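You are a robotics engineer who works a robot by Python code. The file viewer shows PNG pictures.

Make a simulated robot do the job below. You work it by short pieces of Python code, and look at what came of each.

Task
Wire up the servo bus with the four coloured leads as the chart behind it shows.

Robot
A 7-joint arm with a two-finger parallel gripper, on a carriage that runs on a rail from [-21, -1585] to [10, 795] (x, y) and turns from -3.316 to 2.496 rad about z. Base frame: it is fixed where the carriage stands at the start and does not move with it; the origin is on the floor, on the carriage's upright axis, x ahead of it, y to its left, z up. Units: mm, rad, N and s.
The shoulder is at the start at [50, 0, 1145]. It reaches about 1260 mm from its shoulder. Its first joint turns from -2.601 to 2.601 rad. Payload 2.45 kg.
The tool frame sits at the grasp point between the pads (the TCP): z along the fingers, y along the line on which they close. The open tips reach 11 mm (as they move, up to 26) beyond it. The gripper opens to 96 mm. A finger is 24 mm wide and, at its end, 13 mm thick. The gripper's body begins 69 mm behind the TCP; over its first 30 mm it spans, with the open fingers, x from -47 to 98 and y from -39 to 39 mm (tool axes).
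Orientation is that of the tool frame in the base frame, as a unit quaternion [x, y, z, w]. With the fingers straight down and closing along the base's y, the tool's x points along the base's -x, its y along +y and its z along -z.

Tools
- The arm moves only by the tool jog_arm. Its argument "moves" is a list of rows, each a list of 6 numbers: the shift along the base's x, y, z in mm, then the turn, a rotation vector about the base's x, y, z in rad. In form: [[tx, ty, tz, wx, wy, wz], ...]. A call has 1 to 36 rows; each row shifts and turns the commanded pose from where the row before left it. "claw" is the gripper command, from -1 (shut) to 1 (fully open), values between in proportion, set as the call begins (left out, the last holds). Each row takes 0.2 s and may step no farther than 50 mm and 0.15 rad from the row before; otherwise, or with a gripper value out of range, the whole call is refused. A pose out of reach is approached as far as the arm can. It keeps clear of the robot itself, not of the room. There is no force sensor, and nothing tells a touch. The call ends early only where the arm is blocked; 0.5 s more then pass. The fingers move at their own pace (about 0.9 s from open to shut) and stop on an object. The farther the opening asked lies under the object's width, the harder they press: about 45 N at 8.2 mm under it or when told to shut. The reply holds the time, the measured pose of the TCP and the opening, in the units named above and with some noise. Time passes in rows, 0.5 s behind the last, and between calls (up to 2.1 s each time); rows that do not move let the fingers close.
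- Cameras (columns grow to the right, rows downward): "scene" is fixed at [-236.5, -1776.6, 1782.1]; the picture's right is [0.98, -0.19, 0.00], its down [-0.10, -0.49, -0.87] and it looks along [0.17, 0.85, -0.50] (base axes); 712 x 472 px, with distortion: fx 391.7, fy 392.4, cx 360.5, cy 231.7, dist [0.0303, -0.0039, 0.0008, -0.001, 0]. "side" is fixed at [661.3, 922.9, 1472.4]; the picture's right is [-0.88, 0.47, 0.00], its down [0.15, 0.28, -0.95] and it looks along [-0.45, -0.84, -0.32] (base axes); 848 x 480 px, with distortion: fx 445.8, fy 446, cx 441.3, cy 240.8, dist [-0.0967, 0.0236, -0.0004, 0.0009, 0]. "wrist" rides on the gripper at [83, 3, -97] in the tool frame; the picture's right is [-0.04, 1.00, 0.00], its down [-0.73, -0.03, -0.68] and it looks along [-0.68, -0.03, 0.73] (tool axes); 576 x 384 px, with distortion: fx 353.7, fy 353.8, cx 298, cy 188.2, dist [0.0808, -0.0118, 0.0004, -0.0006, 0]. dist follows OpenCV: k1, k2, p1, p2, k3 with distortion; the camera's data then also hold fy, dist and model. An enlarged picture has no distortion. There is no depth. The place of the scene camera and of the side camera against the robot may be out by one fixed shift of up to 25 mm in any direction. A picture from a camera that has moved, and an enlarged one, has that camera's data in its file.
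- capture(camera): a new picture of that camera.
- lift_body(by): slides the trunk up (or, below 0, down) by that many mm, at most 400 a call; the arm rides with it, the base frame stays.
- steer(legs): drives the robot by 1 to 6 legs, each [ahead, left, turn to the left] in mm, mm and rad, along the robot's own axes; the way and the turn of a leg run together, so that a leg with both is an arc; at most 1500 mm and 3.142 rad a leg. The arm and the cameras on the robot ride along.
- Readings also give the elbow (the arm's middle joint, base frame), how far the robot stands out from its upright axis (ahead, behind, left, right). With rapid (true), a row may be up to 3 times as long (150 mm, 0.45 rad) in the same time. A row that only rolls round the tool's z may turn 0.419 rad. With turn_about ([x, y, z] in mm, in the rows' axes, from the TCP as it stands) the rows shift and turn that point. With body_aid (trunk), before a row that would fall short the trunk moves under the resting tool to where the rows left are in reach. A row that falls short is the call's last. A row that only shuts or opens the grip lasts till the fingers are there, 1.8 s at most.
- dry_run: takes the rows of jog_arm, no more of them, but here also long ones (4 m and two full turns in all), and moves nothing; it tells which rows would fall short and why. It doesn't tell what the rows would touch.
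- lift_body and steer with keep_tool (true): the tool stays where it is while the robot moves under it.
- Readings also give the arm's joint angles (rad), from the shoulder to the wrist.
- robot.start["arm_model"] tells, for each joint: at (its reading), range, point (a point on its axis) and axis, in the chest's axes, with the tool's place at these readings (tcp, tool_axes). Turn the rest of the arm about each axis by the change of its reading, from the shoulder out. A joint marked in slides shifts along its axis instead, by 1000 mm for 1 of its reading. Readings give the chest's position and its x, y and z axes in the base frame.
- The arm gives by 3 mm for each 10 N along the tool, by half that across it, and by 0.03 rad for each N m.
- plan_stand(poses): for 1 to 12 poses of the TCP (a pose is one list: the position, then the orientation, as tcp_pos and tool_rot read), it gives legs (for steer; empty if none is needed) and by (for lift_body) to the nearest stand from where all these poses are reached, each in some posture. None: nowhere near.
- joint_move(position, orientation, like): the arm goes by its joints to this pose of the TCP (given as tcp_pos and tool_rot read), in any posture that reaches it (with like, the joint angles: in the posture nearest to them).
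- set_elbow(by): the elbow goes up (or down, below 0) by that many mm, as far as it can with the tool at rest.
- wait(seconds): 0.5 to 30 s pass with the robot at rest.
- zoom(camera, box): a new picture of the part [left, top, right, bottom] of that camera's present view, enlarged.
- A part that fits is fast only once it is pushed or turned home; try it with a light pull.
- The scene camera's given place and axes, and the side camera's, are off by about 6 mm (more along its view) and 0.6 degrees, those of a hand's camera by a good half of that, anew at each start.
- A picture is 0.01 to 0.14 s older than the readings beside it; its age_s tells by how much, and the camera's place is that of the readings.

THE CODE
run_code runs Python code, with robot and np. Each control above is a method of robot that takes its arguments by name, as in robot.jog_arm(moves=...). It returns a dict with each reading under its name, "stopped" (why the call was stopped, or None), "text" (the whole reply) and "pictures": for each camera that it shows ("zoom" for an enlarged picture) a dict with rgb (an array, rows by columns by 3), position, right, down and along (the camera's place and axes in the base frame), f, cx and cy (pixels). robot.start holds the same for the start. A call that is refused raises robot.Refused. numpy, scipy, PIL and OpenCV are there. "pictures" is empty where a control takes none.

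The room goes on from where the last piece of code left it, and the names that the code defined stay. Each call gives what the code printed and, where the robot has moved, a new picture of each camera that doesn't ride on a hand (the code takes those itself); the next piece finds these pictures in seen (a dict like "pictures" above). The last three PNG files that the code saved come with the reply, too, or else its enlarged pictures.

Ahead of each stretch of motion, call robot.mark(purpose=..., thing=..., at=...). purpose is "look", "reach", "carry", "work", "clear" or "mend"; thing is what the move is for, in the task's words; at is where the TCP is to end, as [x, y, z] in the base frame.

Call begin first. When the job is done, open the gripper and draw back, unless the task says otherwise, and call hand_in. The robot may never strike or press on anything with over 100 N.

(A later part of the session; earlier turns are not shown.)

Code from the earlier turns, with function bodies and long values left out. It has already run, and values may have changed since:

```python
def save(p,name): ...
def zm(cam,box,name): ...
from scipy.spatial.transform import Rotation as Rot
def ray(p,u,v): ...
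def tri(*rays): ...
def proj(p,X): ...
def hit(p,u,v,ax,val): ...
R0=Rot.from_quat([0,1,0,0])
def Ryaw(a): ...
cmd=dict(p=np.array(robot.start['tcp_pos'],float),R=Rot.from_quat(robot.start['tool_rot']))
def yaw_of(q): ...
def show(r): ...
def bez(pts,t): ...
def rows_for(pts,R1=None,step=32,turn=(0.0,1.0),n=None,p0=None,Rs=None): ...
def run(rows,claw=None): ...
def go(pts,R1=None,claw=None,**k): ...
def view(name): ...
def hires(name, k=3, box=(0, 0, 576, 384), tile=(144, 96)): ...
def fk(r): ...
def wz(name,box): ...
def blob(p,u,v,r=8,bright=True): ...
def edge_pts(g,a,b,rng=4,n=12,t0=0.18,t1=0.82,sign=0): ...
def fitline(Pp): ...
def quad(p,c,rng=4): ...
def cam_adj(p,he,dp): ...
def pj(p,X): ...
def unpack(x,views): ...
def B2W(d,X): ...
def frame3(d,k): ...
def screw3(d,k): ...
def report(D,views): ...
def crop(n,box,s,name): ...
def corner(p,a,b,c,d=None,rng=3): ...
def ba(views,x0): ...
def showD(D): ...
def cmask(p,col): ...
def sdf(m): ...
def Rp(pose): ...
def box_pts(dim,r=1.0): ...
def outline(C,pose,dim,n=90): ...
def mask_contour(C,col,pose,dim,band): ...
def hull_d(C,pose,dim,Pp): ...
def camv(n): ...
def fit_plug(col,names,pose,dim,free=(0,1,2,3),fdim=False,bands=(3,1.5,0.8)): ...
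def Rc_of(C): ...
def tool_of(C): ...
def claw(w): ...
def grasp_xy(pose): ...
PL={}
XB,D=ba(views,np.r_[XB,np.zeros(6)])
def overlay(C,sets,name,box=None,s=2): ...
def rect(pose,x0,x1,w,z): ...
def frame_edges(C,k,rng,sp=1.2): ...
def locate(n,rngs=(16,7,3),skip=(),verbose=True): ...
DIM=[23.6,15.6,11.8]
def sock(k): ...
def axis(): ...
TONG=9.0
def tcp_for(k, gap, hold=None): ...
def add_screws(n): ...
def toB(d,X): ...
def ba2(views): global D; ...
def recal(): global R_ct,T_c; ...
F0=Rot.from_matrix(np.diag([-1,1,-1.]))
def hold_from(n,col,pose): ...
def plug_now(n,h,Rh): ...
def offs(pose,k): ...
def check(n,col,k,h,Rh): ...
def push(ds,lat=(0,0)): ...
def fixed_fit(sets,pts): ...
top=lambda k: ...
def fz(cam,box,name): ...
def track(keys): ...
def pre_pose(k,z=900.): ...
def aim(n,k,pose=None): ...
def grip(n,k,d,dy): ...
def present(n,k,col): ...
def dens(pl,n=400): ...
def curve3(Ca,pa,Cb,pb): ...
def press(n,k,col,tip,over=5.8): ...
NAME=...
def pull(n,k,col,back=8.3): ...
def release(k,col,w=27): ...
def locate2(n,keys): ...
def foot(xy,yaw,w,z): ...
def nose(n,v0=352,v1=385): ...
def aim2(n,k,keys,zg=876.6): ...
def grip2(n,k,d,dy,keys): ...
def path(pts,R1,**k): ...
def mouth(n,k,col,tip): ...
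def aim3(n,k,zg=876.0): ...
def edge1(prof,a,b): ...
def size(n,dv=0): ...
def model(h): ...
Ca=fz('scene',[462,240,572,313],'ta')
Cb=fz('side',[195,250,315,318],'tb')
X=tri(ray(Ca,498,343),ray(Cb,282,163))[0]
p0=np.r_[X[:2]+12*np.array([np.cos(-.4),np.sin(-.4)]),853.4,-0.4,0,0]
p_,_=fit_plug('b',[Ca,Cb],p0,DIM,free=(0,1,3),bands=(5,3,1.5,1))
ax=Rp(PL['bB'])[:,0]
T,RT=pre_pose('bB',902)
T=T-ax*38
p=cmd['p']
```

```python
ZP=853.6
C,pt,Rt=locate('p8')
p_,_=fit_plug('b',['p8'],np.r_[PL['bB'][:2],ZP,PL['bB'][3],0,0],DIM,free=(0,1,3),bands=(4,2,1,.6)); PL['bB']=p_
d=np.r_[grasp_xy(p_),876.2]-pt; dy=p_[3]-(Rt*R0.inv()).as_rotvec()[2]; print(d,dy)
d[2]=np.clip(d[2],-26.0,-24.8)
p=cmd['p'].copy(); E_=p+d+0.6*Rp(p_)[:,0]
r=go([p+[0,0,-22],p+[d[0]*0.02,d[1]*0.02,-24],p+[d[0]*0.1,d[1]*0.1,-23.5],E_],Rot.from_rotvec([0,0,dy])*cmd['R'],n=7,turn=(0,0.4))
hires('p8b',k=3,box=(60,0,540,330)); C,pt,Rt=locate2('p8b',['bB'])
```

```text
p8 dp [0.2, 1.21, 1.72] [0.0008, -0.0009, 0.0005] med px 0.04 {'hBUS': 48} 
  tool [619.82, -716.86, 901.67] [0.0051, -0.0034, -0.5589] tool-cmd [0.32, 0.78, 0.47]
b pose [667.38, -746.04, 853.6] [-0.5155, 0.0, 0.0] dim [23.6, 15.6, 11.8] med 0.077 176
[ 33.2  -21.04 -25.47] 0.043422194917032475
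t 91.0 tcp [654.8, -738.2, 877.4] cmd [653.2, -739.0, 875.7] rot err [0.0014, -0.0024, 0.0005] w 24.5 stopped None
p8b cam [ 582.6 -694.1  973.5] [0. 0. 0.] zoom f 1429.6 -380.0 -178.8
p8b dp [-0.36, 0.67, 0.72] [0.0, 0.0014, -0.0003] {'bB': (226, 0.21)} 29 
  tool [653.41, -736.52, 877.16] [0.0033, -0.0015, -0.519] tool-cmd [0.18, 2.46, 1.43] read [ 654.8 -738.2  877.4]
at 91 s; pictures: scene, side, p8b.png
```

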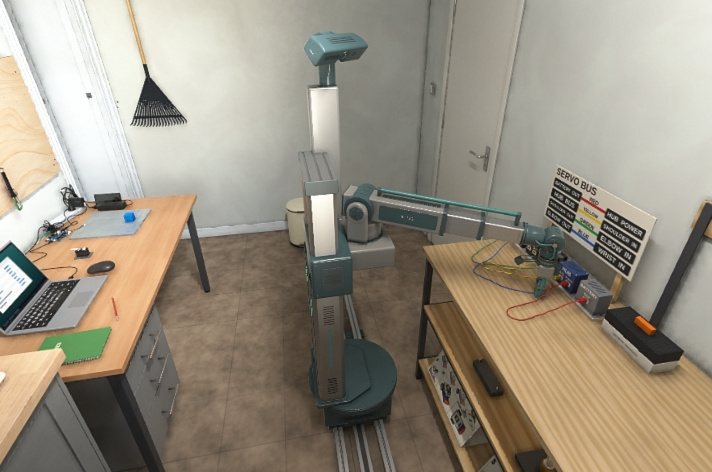

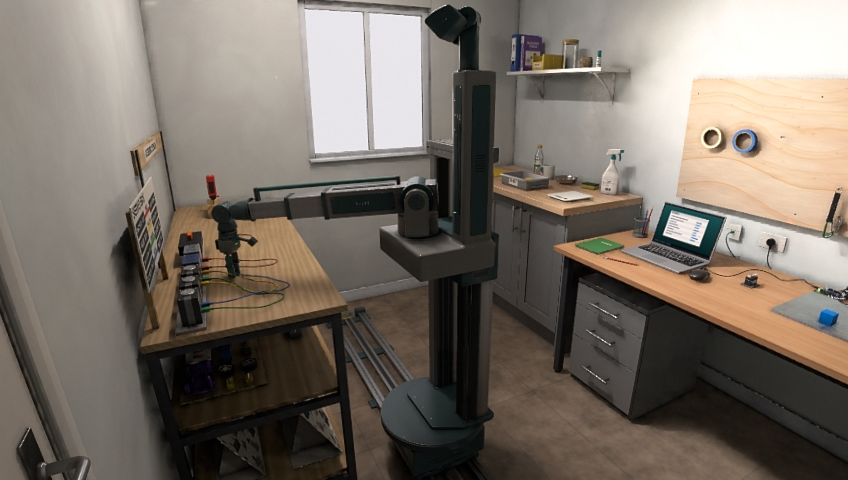

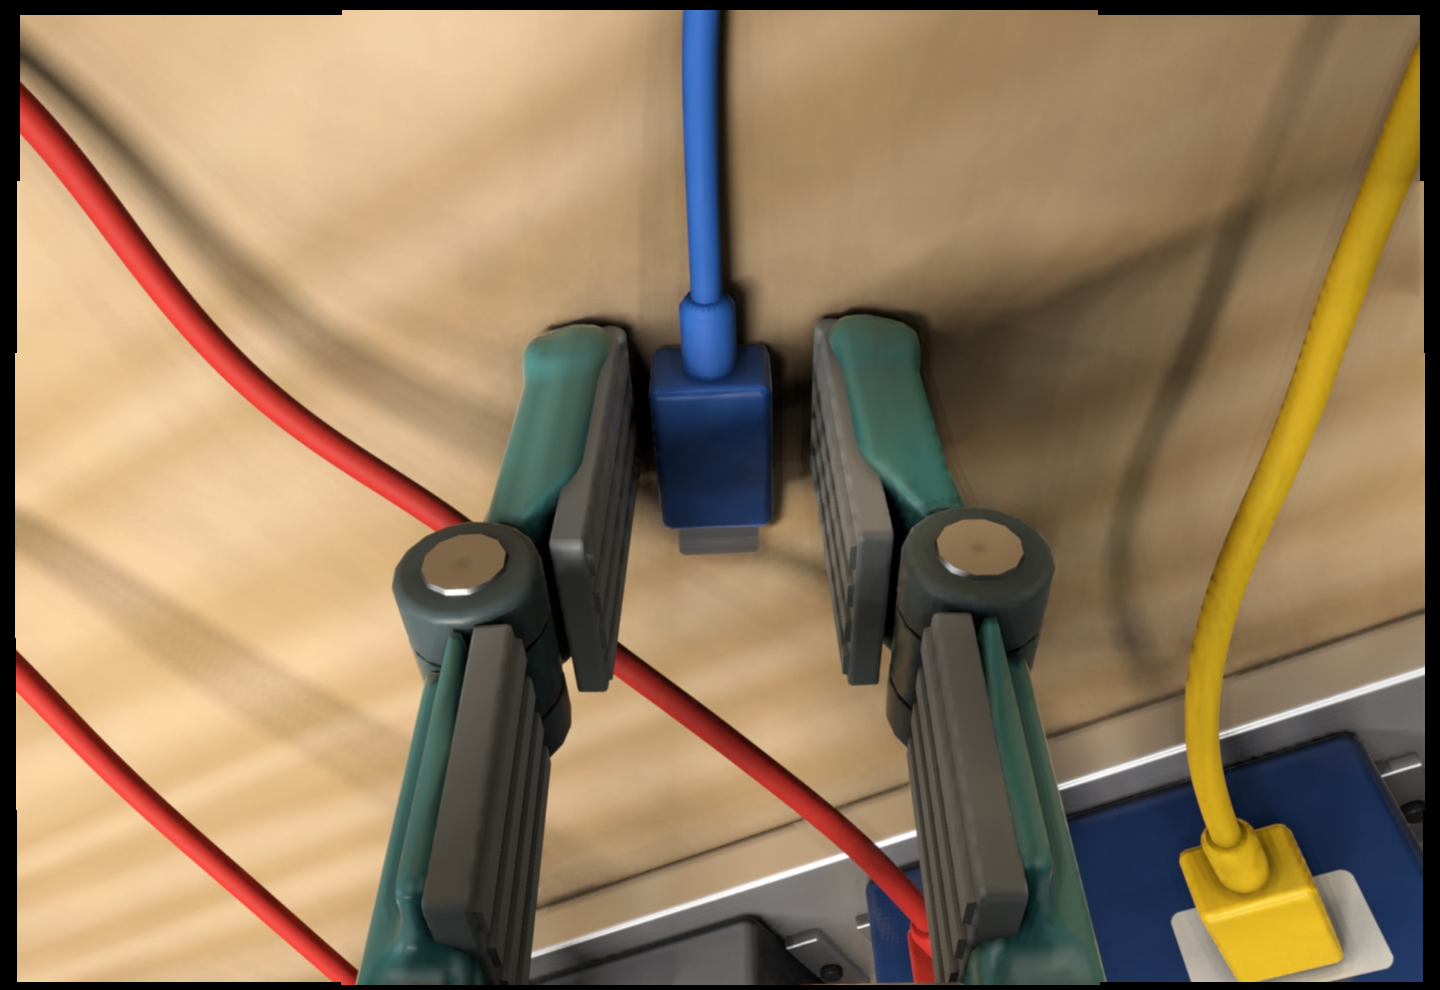

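```python
run([[0]*6],claw=-1)
hires('q8',k=3,box=(60,0,540,330)); C,pt,Rt=locate('q8')
HOLD,RH=hold_from('q8','b',PL['bB'])
s_=size('q8'); m=model(HOLD); print(s_,m,round(s_[2]-m[2],2))
```

```text
t 91.7 tcp [654.7, -738.3, 877.5] cmd [653.2, -739.0, 875.7] rot err [0.0014, -0.0024, 0.0005] w 15.8 stopped None
q8 cam [ 582.5 -694.1  973.6] [0. 0. 0.] zoom f 1429.6 -380.0 -178.8
q8 dp [-0.61, 0.45, 0.62] [0.0008, 0.0001, -0.0001] med px 0.03 {'hBUS': 30} 
  tool [653.19, -736.67, 877.23] [0.0042, -0.0026, -0.5189] tool-cmd [-0.03, 2.31, 1.5]
b pose [667.48, -745.23, 853.6] [-0.5079, 0.0, 0.0] dim [23.6, 15.6, 11.8] med 0.128 159
hold [-16.62  -0.46  23.65] [0.0047, 0.0015, -0.011]
(np.float64(345.71), np.float64(525.1), np.float64(179.39), np.float64(80.75), np.float64(56.61)) (np.float64(340.4), np.float64(527.93), np.float64(187.54)) -8.15
at 92 s; pictures: scene, side, q8.png
```

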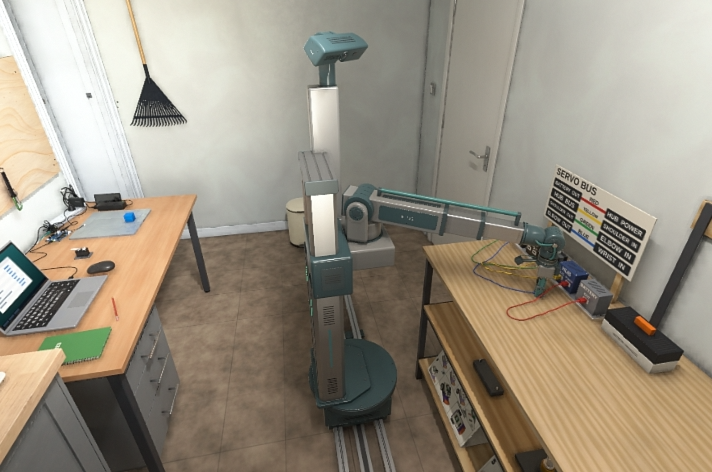

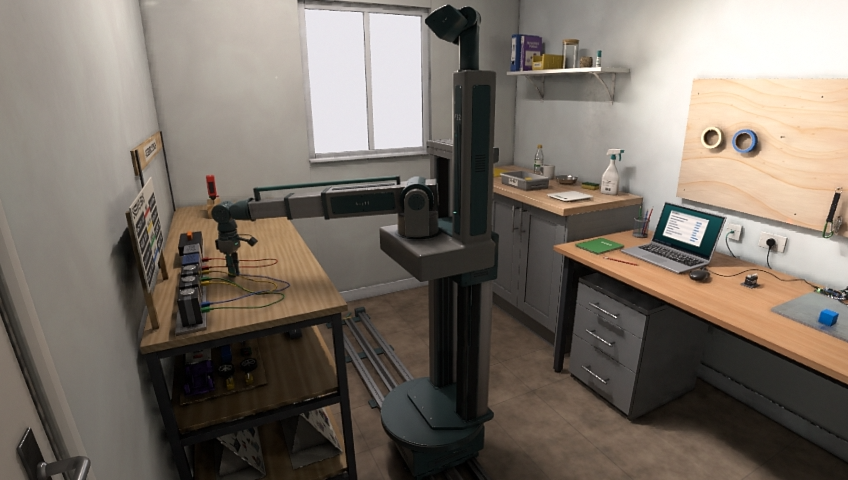

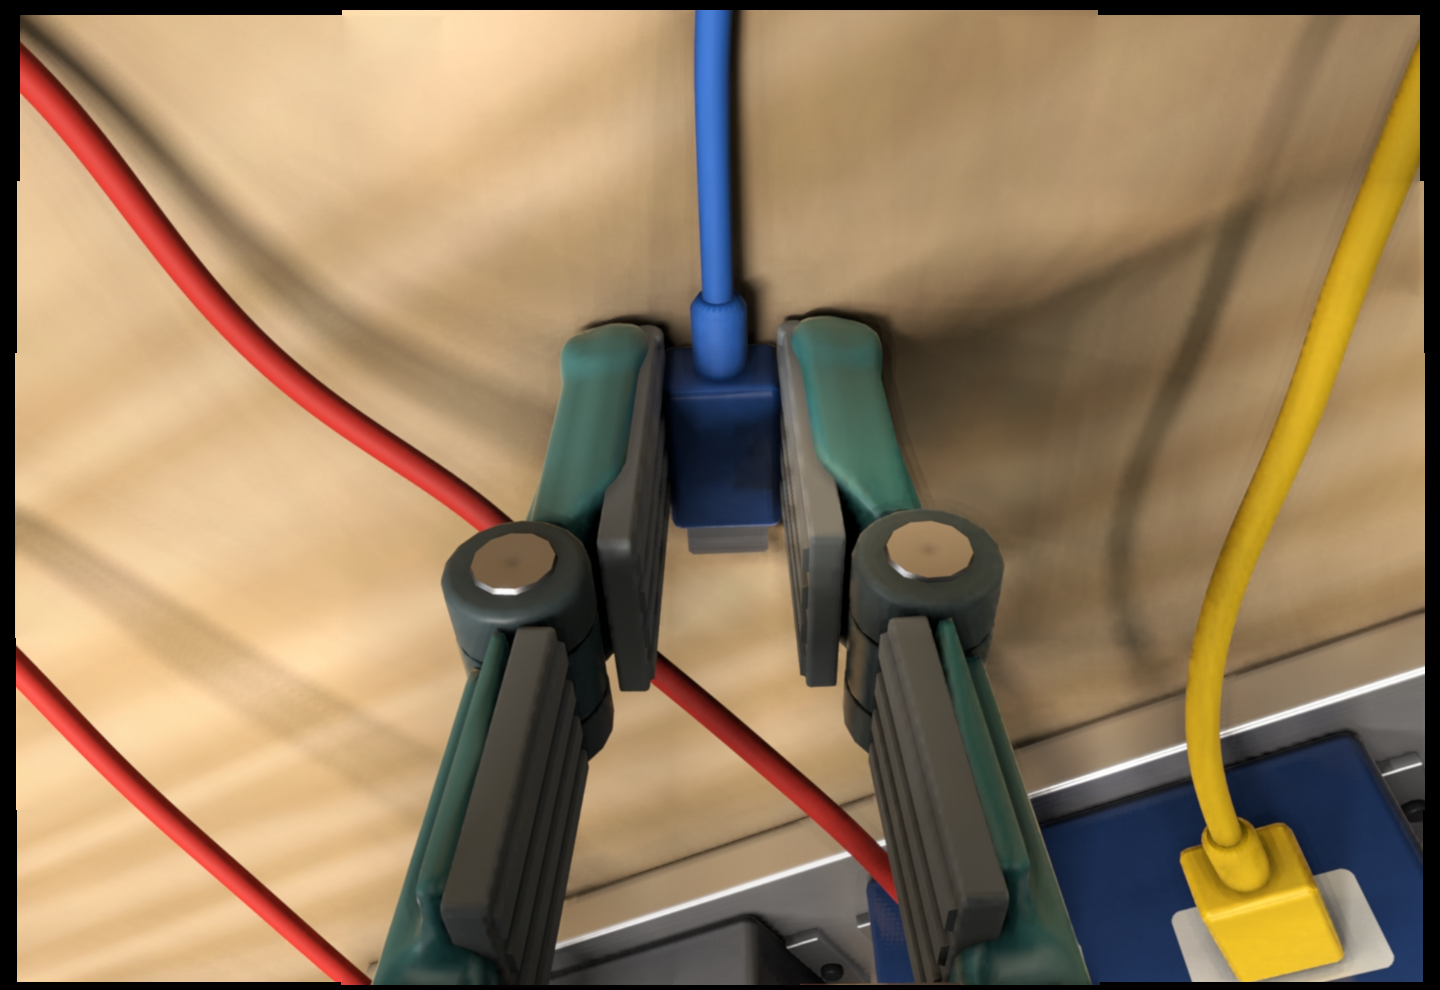

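```python
HOLD=np.array([-16.62,-0.32,23.6]); RH=Rot.from_rotvec([0.0,0.002,-0.002])*F0
OFF=np.array([0.3,1.3,0.7])
T=tcp_for('wIN',TONG+5)-OFF; print(T)
robot.mark(purpose='carry',thing='blue lead, second plug to WRIST IN',at=(T+[14,0,0]).tolist())
p=cmd['p']
rows=path([p+[-3,22,16],p+[-3,24,100],[660,-660,962],[675,-540,950],[678,T[1]-2,T[2]+2],[T[0]-28,T[1],T[2]],T],Ryaw(D['psi']-0.003),step=20,turn=(0.15,0.85))
```

```text
[ 733.22 -489.5   915.23]
[[652, -733, 883], [652, -726, 894], [652, -718, 909], [653, -705, 925], [655, -687, 937], [658, -664, 945], [662, -639, 948], [666, -613, 947], [670, -587, 944], [675, -562, 940], [681, -539, 934], [688, -519, 928], [698, -502, 922], [711, -493, 917], [724, -490, 915], [733, -490, 915]]
at 92 s; pictures: none, as the robot has not moved
```

```python
r=run(rows)
tip=present('t1','wIN','b'); Ca=fz('scene',[445,225,595,325],'ta')
```

```text
t 95.4 tcp [733.1, -487.4, 916.7] cmd [733.2, -489.5, 915.2] rot err [0.004, -0.002, 0.0026] w 15.8 stopped None
t1 cam [ 650.5 -484.1 1012.9] [0. 0. 0.] zoom f 1429.6 -380.0 -178.8
t1 dp [-0.99, -0.26, -0.04] [0.0013, 0.0016, 0.0024] med px 0.09 {'eIN': 22, 'eOUT': 25, 'wIN': 20, 'wOUT': 22, 'sIN': 23} 
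  tool [732.63, -487.05, 915.77] [0.0062, -0.0003, -0.01] tool-cmd [-0.59, 2.45, 0.54]
pred [ 749.25 -487.39  892.18] [-0.008, 0.0017, 0.0062] tip, front rel. socket [-5.9   1.35 -0.17] [-14.9    1.32  -0.15]
b pose [749.2, -487.32, 892.18] [0.0011, 0.0017, 0.0062] dim [23.6, 15.6, 11.8] med 0.096 147
fit tip, front [-5.95  1.5  -0.17] [-14.95   1.38  -0.15]
at 95 s; pictures: scene, side, t1.png, o.png, ta.png
```

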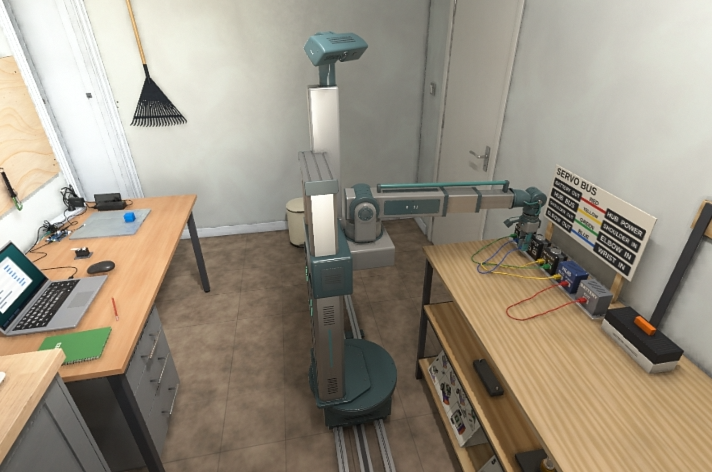

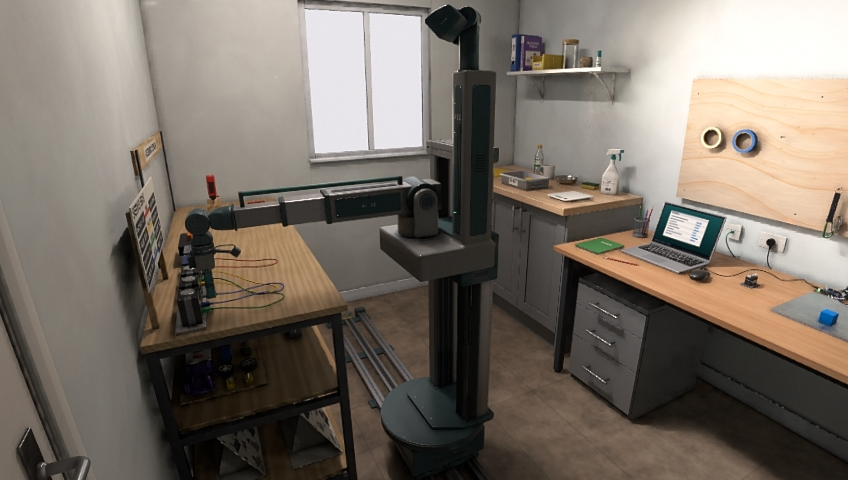

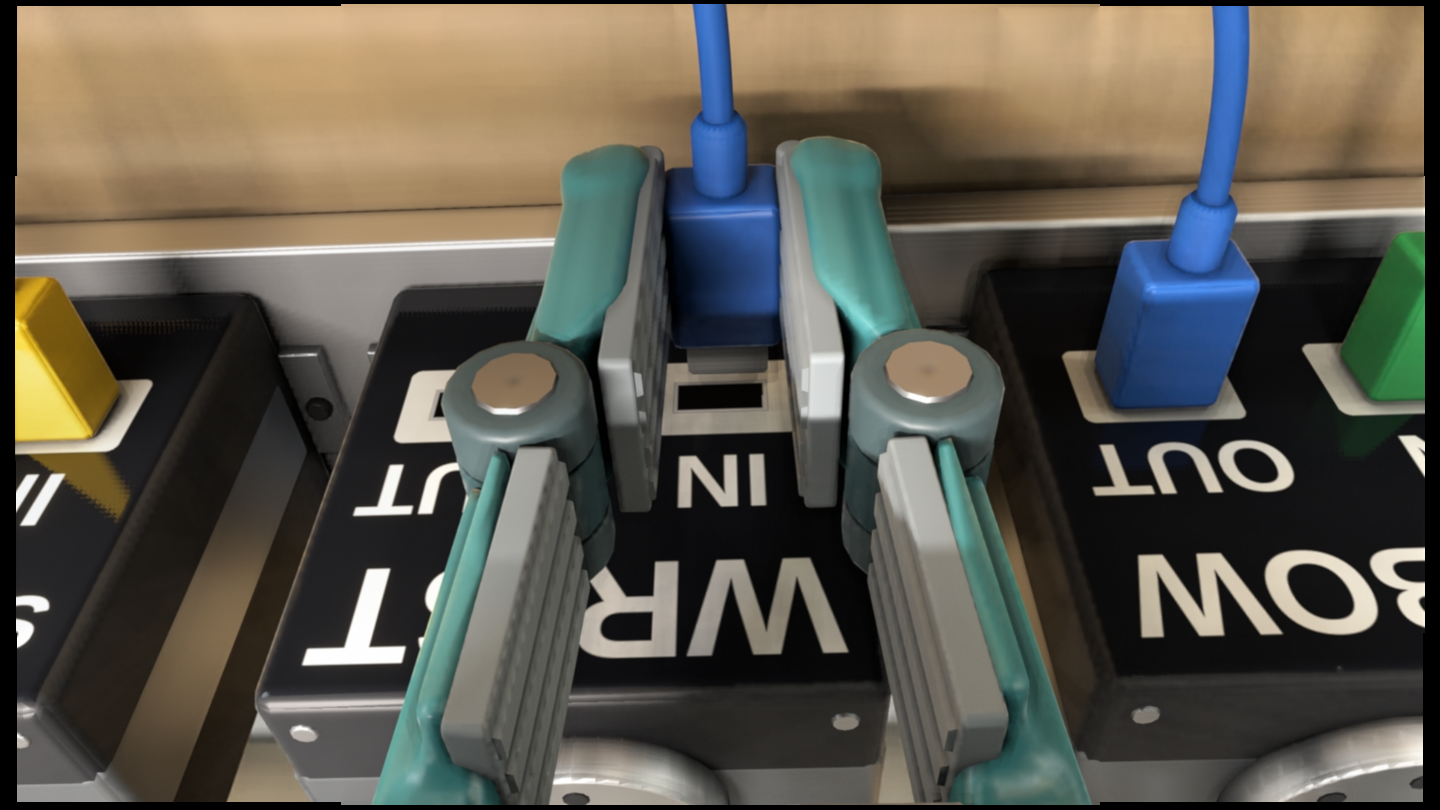

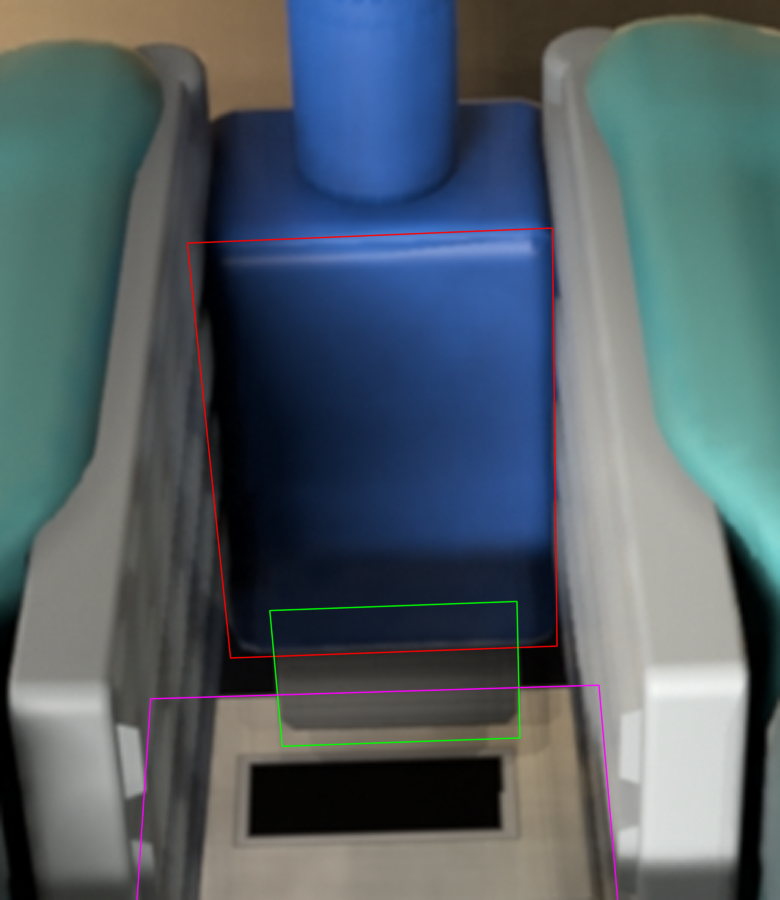

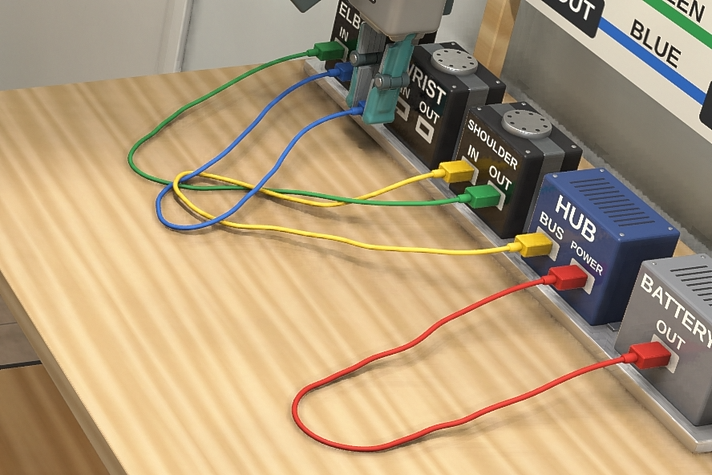

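```python
tip=mouth('t2','wIN','b',tip)
if abs(tip[1])<0.9 and abs(tip[2])<0.9:
    front=press('t3','wIN','b',tip*[1,0.7,0.7],over=5.8); print(nose('t3',345,380))
```

```text
t 96.4 tcp [737.5, -491.1, 915.6] cmd [737.5, -490.9, 915.4] rot err [0.004, -0.002, 0.0026] w 15.8 stopped None
t2 cam [ 653.9 -486.5 1013.4] [0. 0. 0.] zoom f 1429.6 -380.0 -178.8
t2 dp [0.06, 0.01, 0.16] [0.0024, 0.0008, 0.0009] med px 0.1 {'eIN': 19, 'eOUT': 19, 'wIN': 16, 'wOUT': 24, 'sIN': 23} 
  tool [737.07, -489.15, 916.46] [0.0063, -0.0003, -0.0098] tool-cmd [-0.43, 1.75, 1.06]
pred [ 753.69 -489.48  892.87] [-0.0078, 0.0017, 0.0063] tip, front rel. socket [-1.43 -0.7   0.52] [-10.43  -0.73   0.54]
b pose [753.63, -489.47, 892.87] [-0.0018, 0.0017, 0.0063] dim [23.6, 15.6, 11.8] med 0.107 148
fit tip, front [-1.49 -0.63  0.52] [-10.49  -0.71   0.54]
t 97.8 tcp [746.5, -490.4, 916.3] cmd [753.7, -490.6, 915.0] rot err [0.0061, 0.012, 0.0046] w 15.8 stopped None
t3 cam [ 666.6 -486.  1013.7] [0. 0. 0.] zoom f 1429.6 -380.0 -178.8
t3 dp [-1.19, -0.34, 0.72] [0.0001, 0.001, 0.0018] med px 0.07 {'eIN': 16, 'eOUT': 31, 'wIN': 1, 'wOUT': 36, 'sIN': 19} 
  tool [747.45, -488.87, 916.42] [0.0072, 0.0107, -0.0094] tool-cmd [-6.28, 1.73, 1.38]
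pred [ 763.81 -489.17  892.64] [-0.0074, 0.0127, 0.0072] tip, front rel. socket [ 8.68 -0.26  0.19] [-0.31 -0.3   0.31]
b pose [764.47, -489.17, 892.64] [-0.0027, 0.0127, 0.0072] dim [23.6, 15.6, 11.8] med 0.09 106
fit tip, front [ 9.34 -0.21  0.19] [ 0.35 -0.29  0.31]
(np.float64(358.17), np.float64(211.45))
at 98 s; pictures: scene, side, t2.png, t3.png, o.png
```

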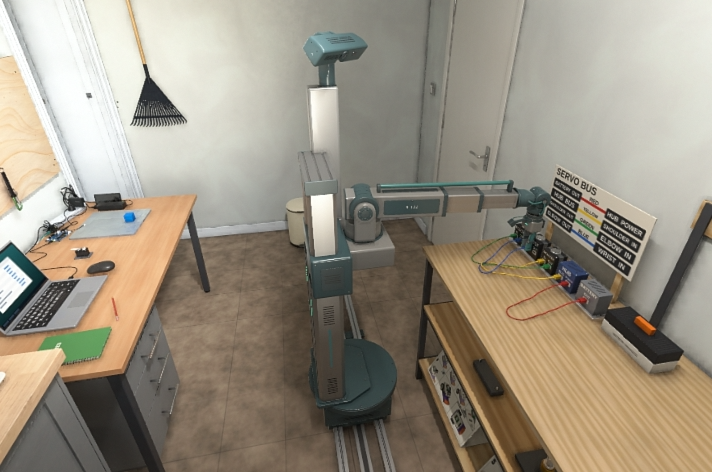

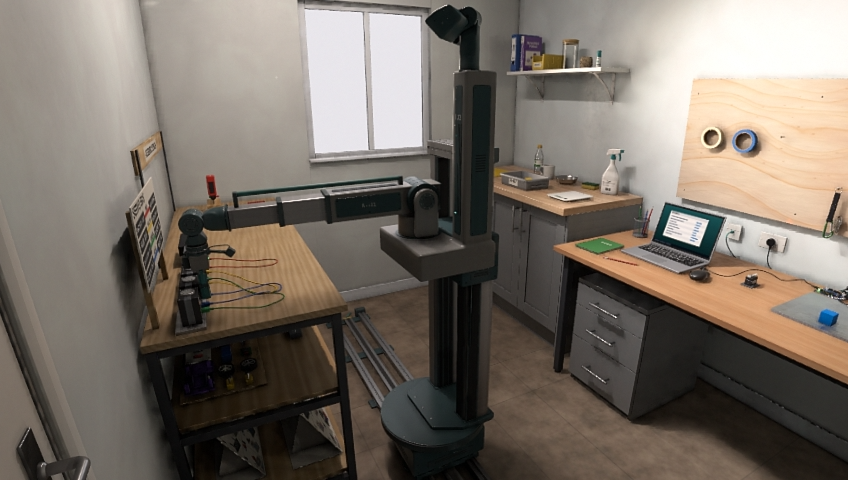

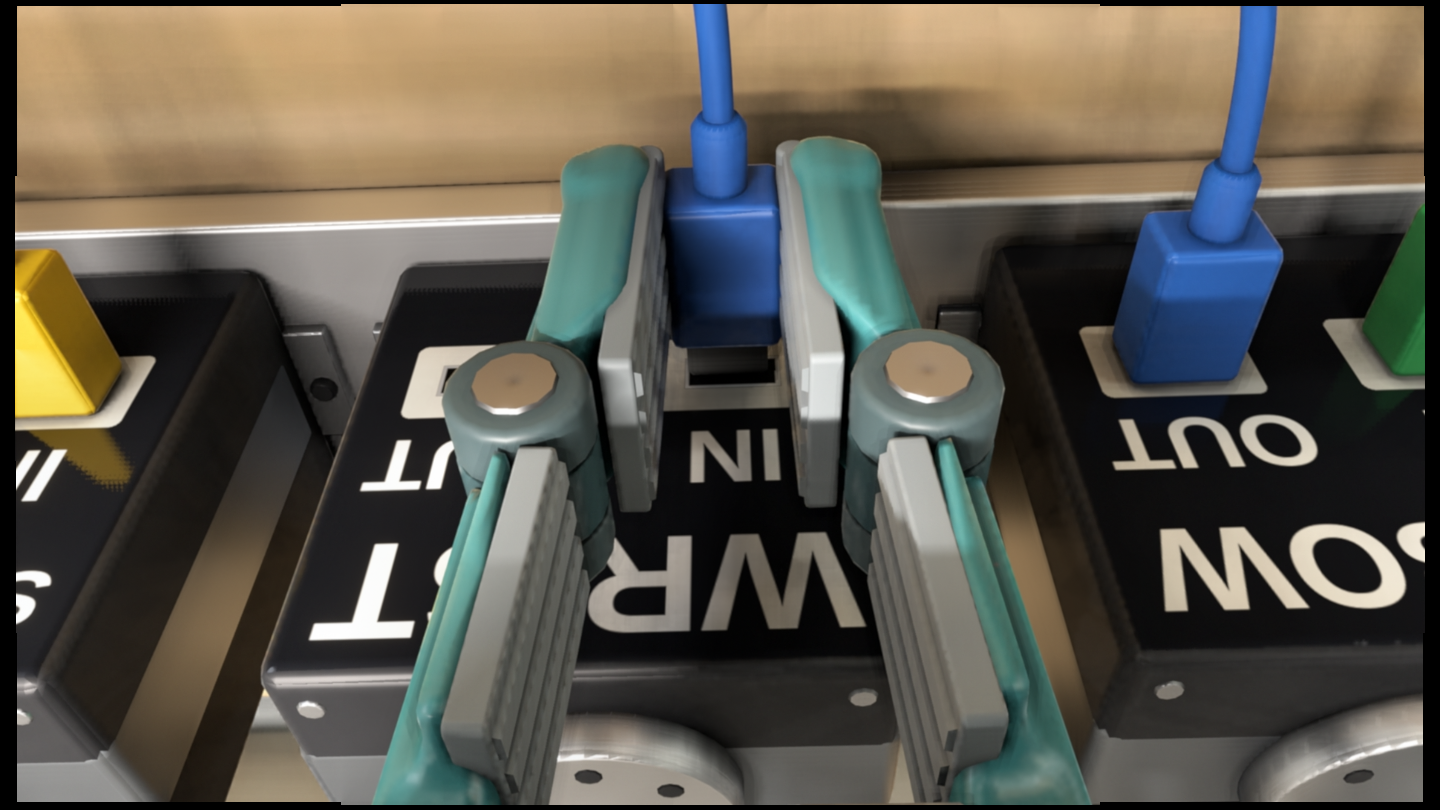

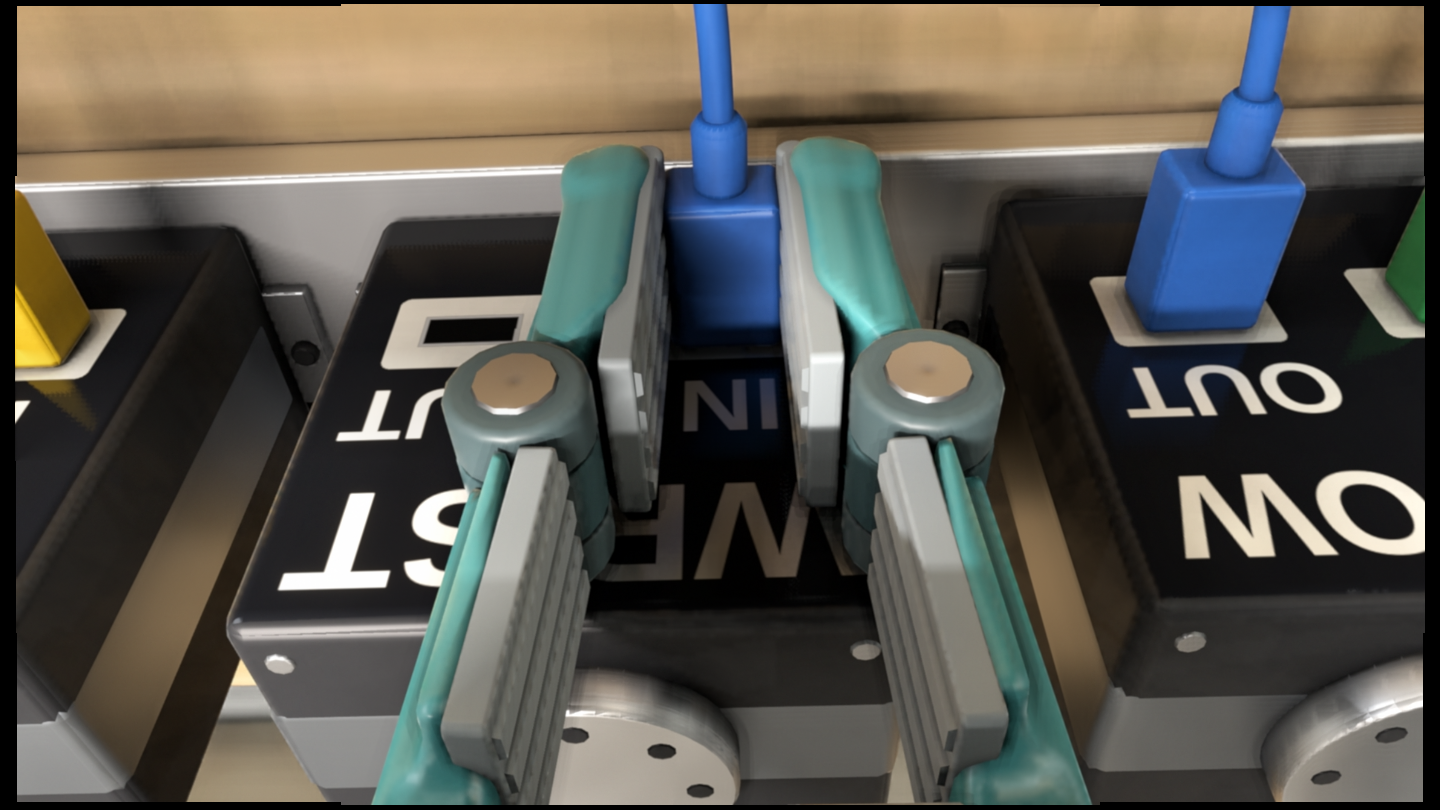

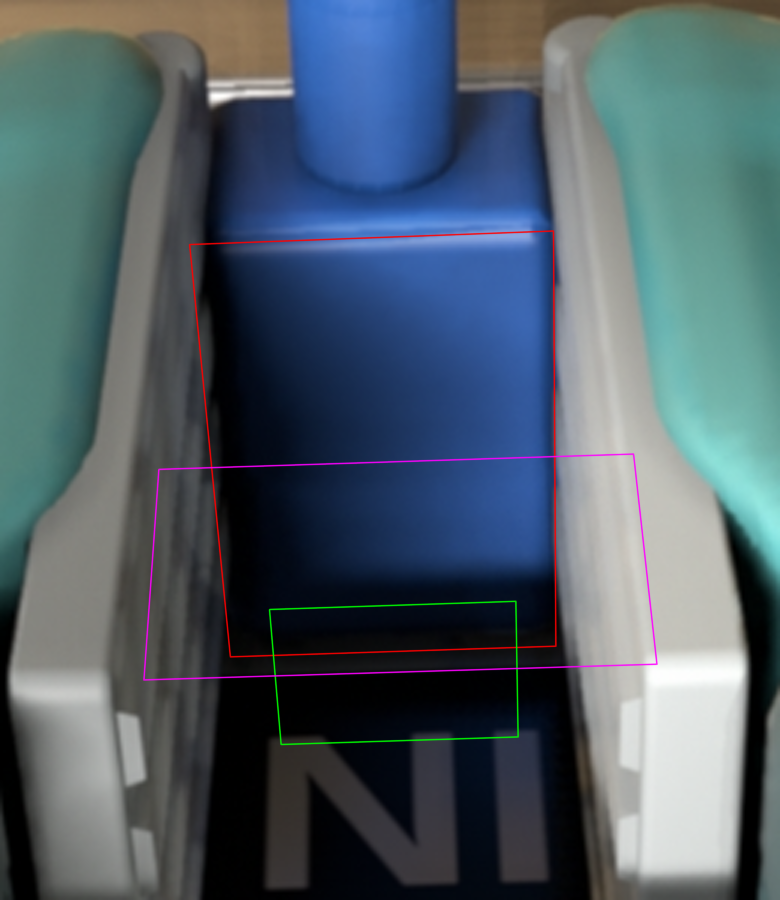

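```python
pull('t4','wIN','b',8.7); print(nose('t4',345,380))
```

```text
t 98.4 tcp [746.2, -490.3, 916.1] cmd [745.0, -490.5, 915.0] rot err [0.004, -0.004, 0.0026] w 15.8 stopped None
t4 cam [ 664.1 -486.6 1012.7] [0. 0. 0.] zoom f 1429.6 -380.0 -178.8
t4 dp [-0.09, 0.54, 0.53] [0.0006, 0.0017, 0.0008] med px 0.12 {'eIN': 16, 'eOUT': 28, 'wIN': 1, 'wOUT': 36, 'sIN': 18} 
  tool [747.18, -488.83, 916.19] [0.0055, -0.0009, -0.0102] tool-cmd [2.15, 1.67, 1.16]
front rel. socket [-0.31 -0.31  0.27]
(np.float64(358.75), np.float64(211.55))
at 98 s; pictures: scene, side, t4.png
```

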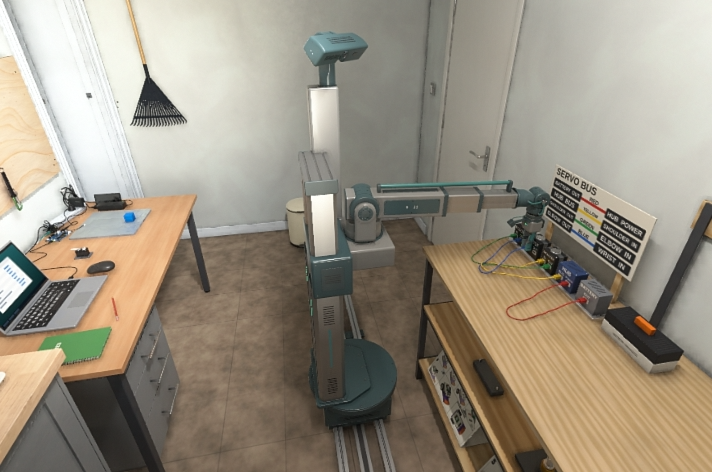

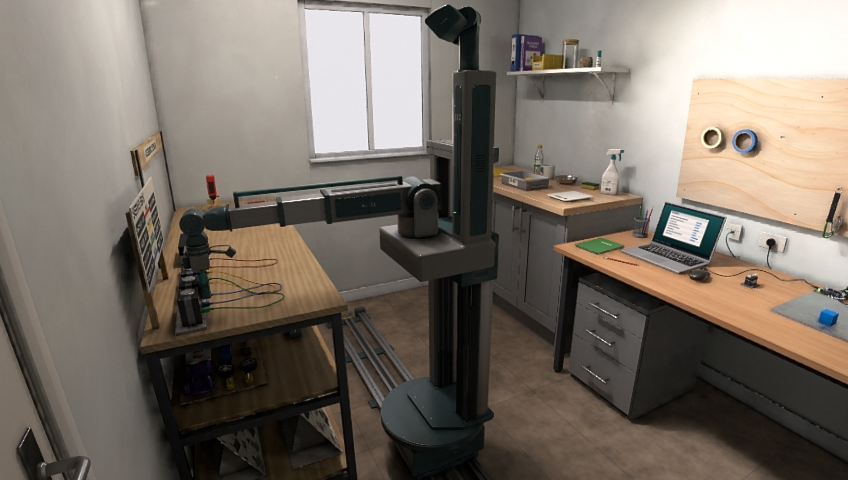

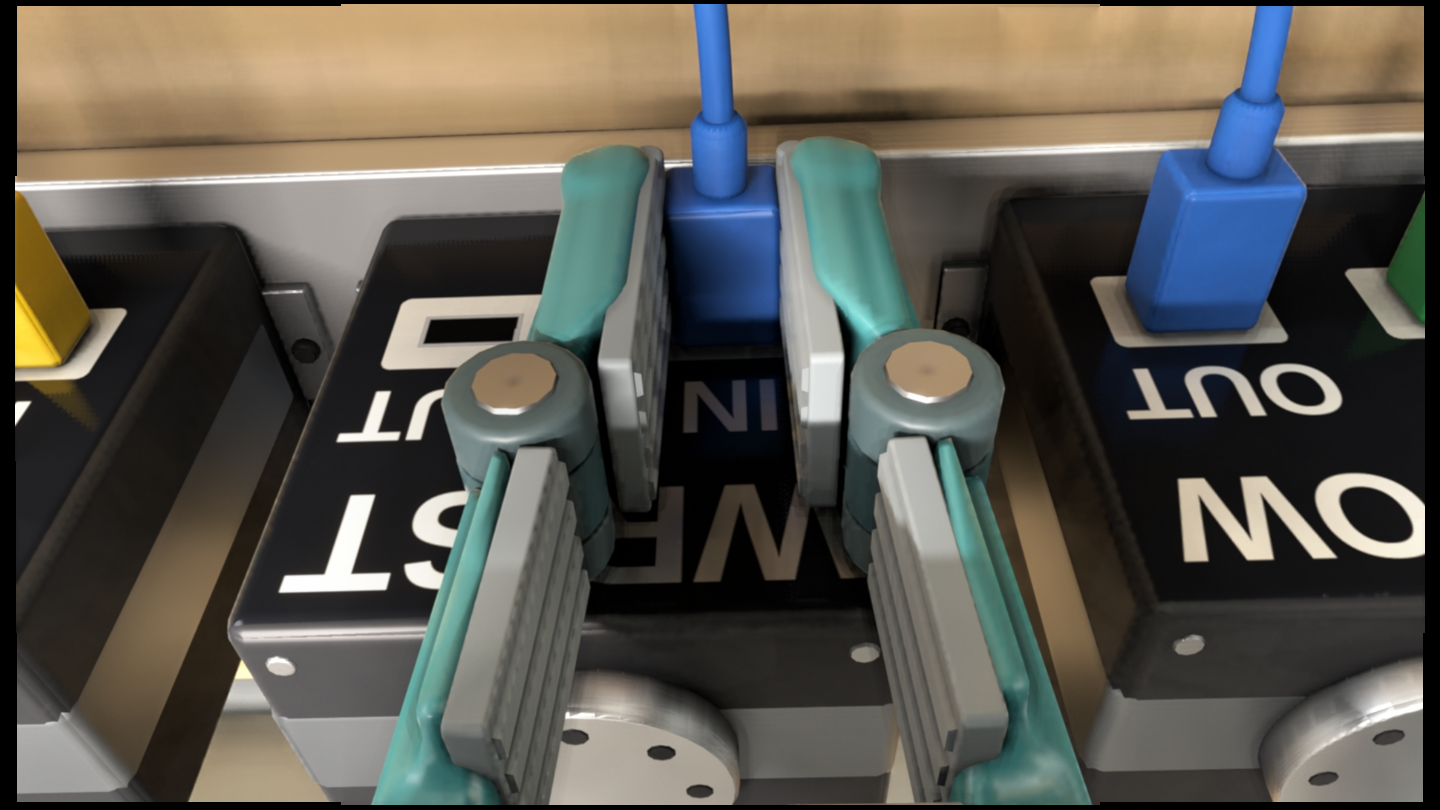

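```python
release('wIN','b',30)
E_=np.array([590,-560,1060.])
robot.mark(purpose='clear',thing='servo bus',at=E_.tolist())
p=cmd['p']
rows=[[-2,0,20,0,0,0],[-7,0,28,0,0,0]]
rest=E_-(p+[-9,0,48])
for a,b in[(0.10,0.27),(0.2,0.26),(0.25,0.21),(0.23,0.14),(0.15,0.08),(0.07,0.04)]: rows.append([rest[0]*a,rest[1]*a,rest[2]*b,0,0,0])
r=run(rows,claw=1)
hires('end',k=2.5,box=(0,0,576,330)); C,pt,Rt=locate('end')
Ca=fz('scene',[500,215,625,320],'ta'); Cb=fz('side',[165,235,305,335],'tb')
```

```text
t 99.2 tcp [744.8, -490.1, 916.2] cmd [745.0, -490.5, 915.0] rot err [0.006, 0.002, 0.0026] w 29.5 stopped None
t 101.5 tcp [589.5, -558.2, 1062.3] cmd [590.0, -560.0, 1060.0] rot err [0.002, -0.0, 0.0006] w 96.2 stopped None
end cam [ 508.1 -554.6 1159.5] [0. 0. 0.] zoom f 1433.2 -518.3 -177.6
end dp [-0.66, 1.13, -0.41] [-0.0009, -0.0002, 0.0015] med px 0.09 {'eOUT': 12, 'wIN': 27, 'wOUT': 56, 'sIN': 31, 'sOUT': 39, 'hBUS': 18, 'bOUT': 42} 
  tool [590.42, -556.53, 1061.89] [0.0033, 0.001, -0.0111] tool-cmd [0.42, 3.47, 1.89]
at 102 s; pictures: scene, side, end.png, ta.png, tb.png
```

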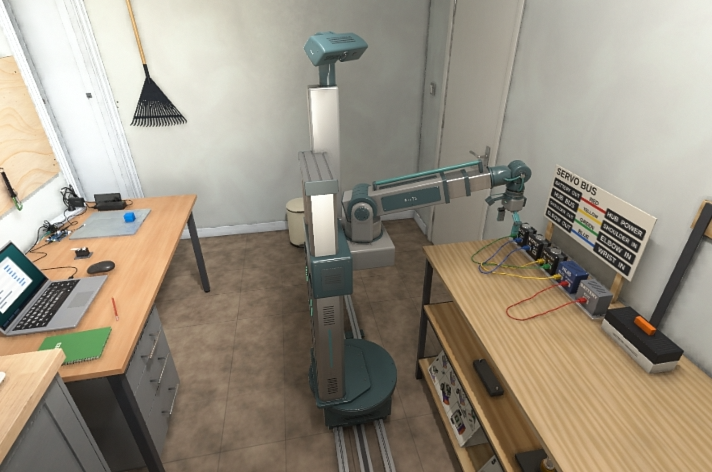

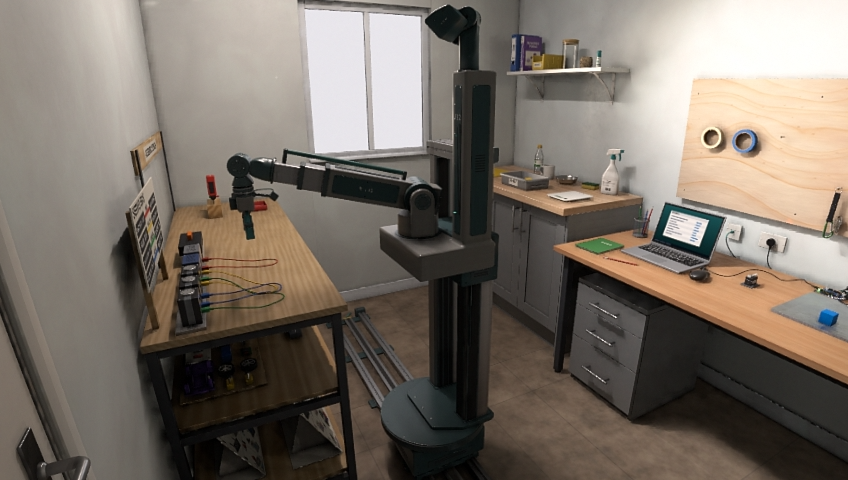

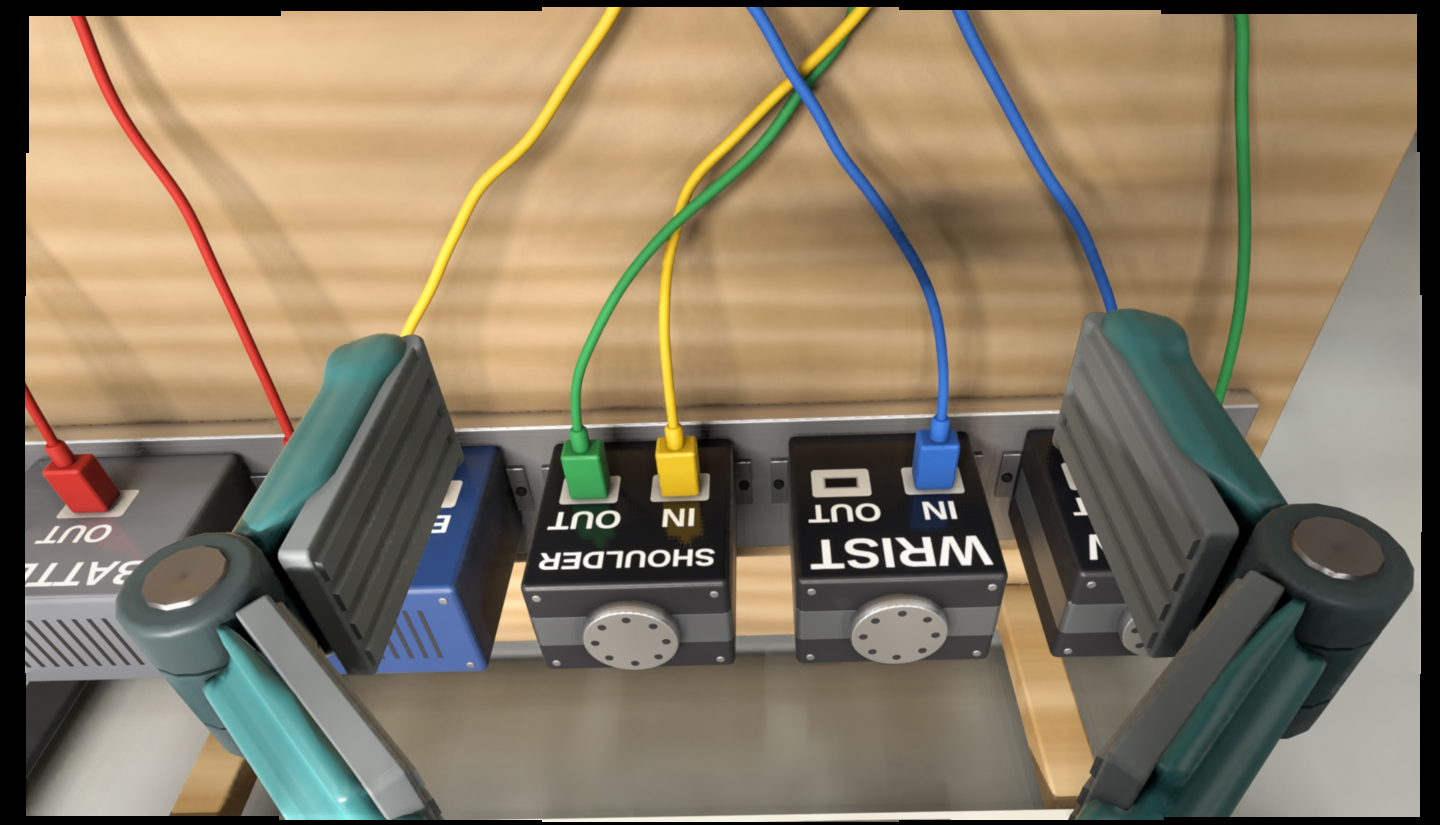

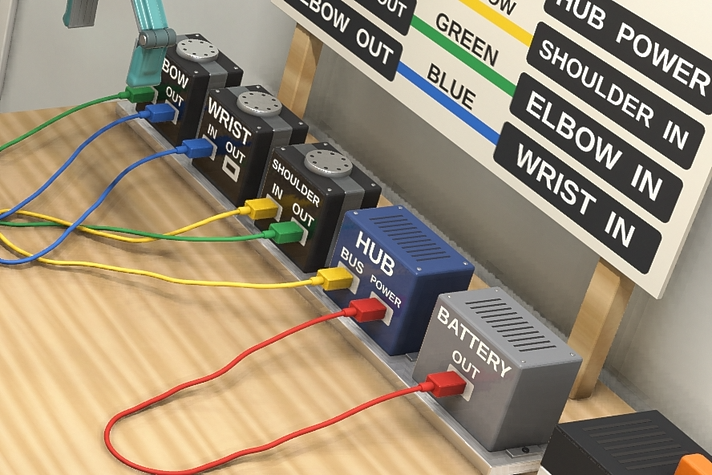

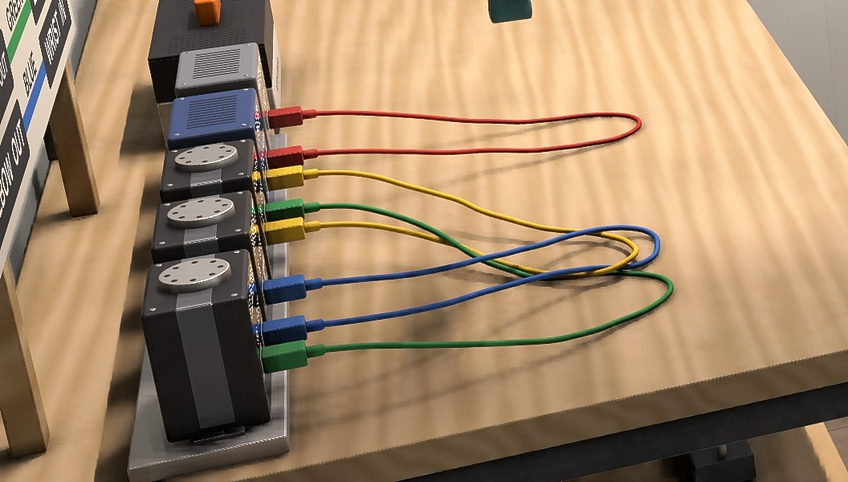

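```python
Cs=fz('side',[188,252,236,312],'fa'); Cc=fz('scene',[505,228,597,312],'fb')
for k,col in dict(bOUT='r',hPOW='r',hBUS='y',sIN='y',sOUT='g',eIN='g',eOUT='b',wIN='b').items():
    p0=np.r_[sock(k),D['psi'],0,0]
    import io,contextlib
    with contextlib.redirect_stdout(io.StringIO()): p_,_=fit_plug(col,[Cs,Cc],p0,DIM,free=(0,),bands=(2,1))
    print(NAME[k],NAME[col],'nose minus face, mm:',round(p_[0]-p0[0],2))
```

```text
BATTERY OUT red nose minus face, mm: -0.63
HUB POWER red nose minus face, mm: -0.49
HUB BUS yellow nose minus face, mm: -0.44
SHOULDER IN yellow nose minus face, mm: -0.21
SHOULDER OUT green nose minus face, mm: -0.39
ELBOW IN green nose minus face, mm: 0.4
ELBOW OUT blue nose minus face, mm: 0.45
WRIST IN blue nose minus face, mm: -0.87
at 102 s; pictures: fa.png, fb.png
```

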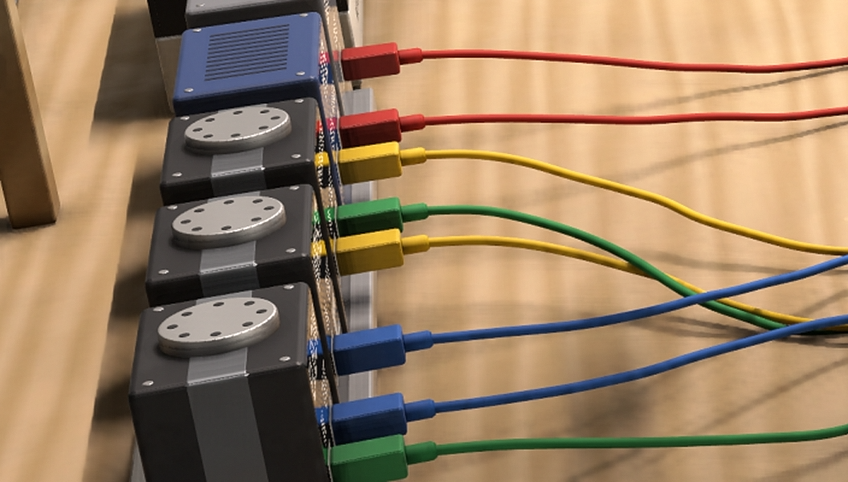

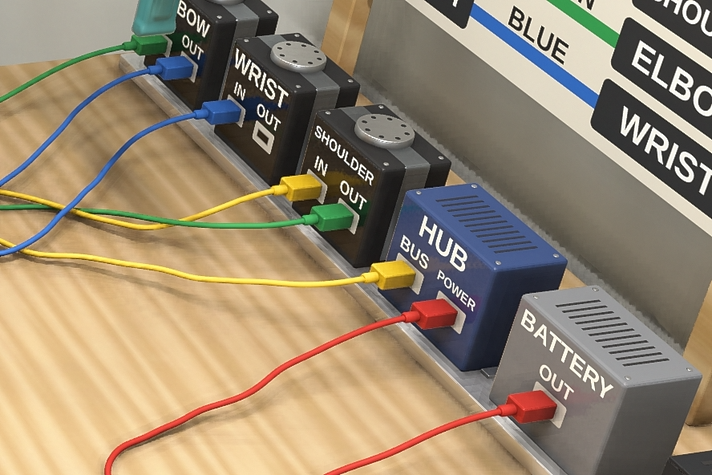

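Request:
hand_in()

```text
Handed in.
```

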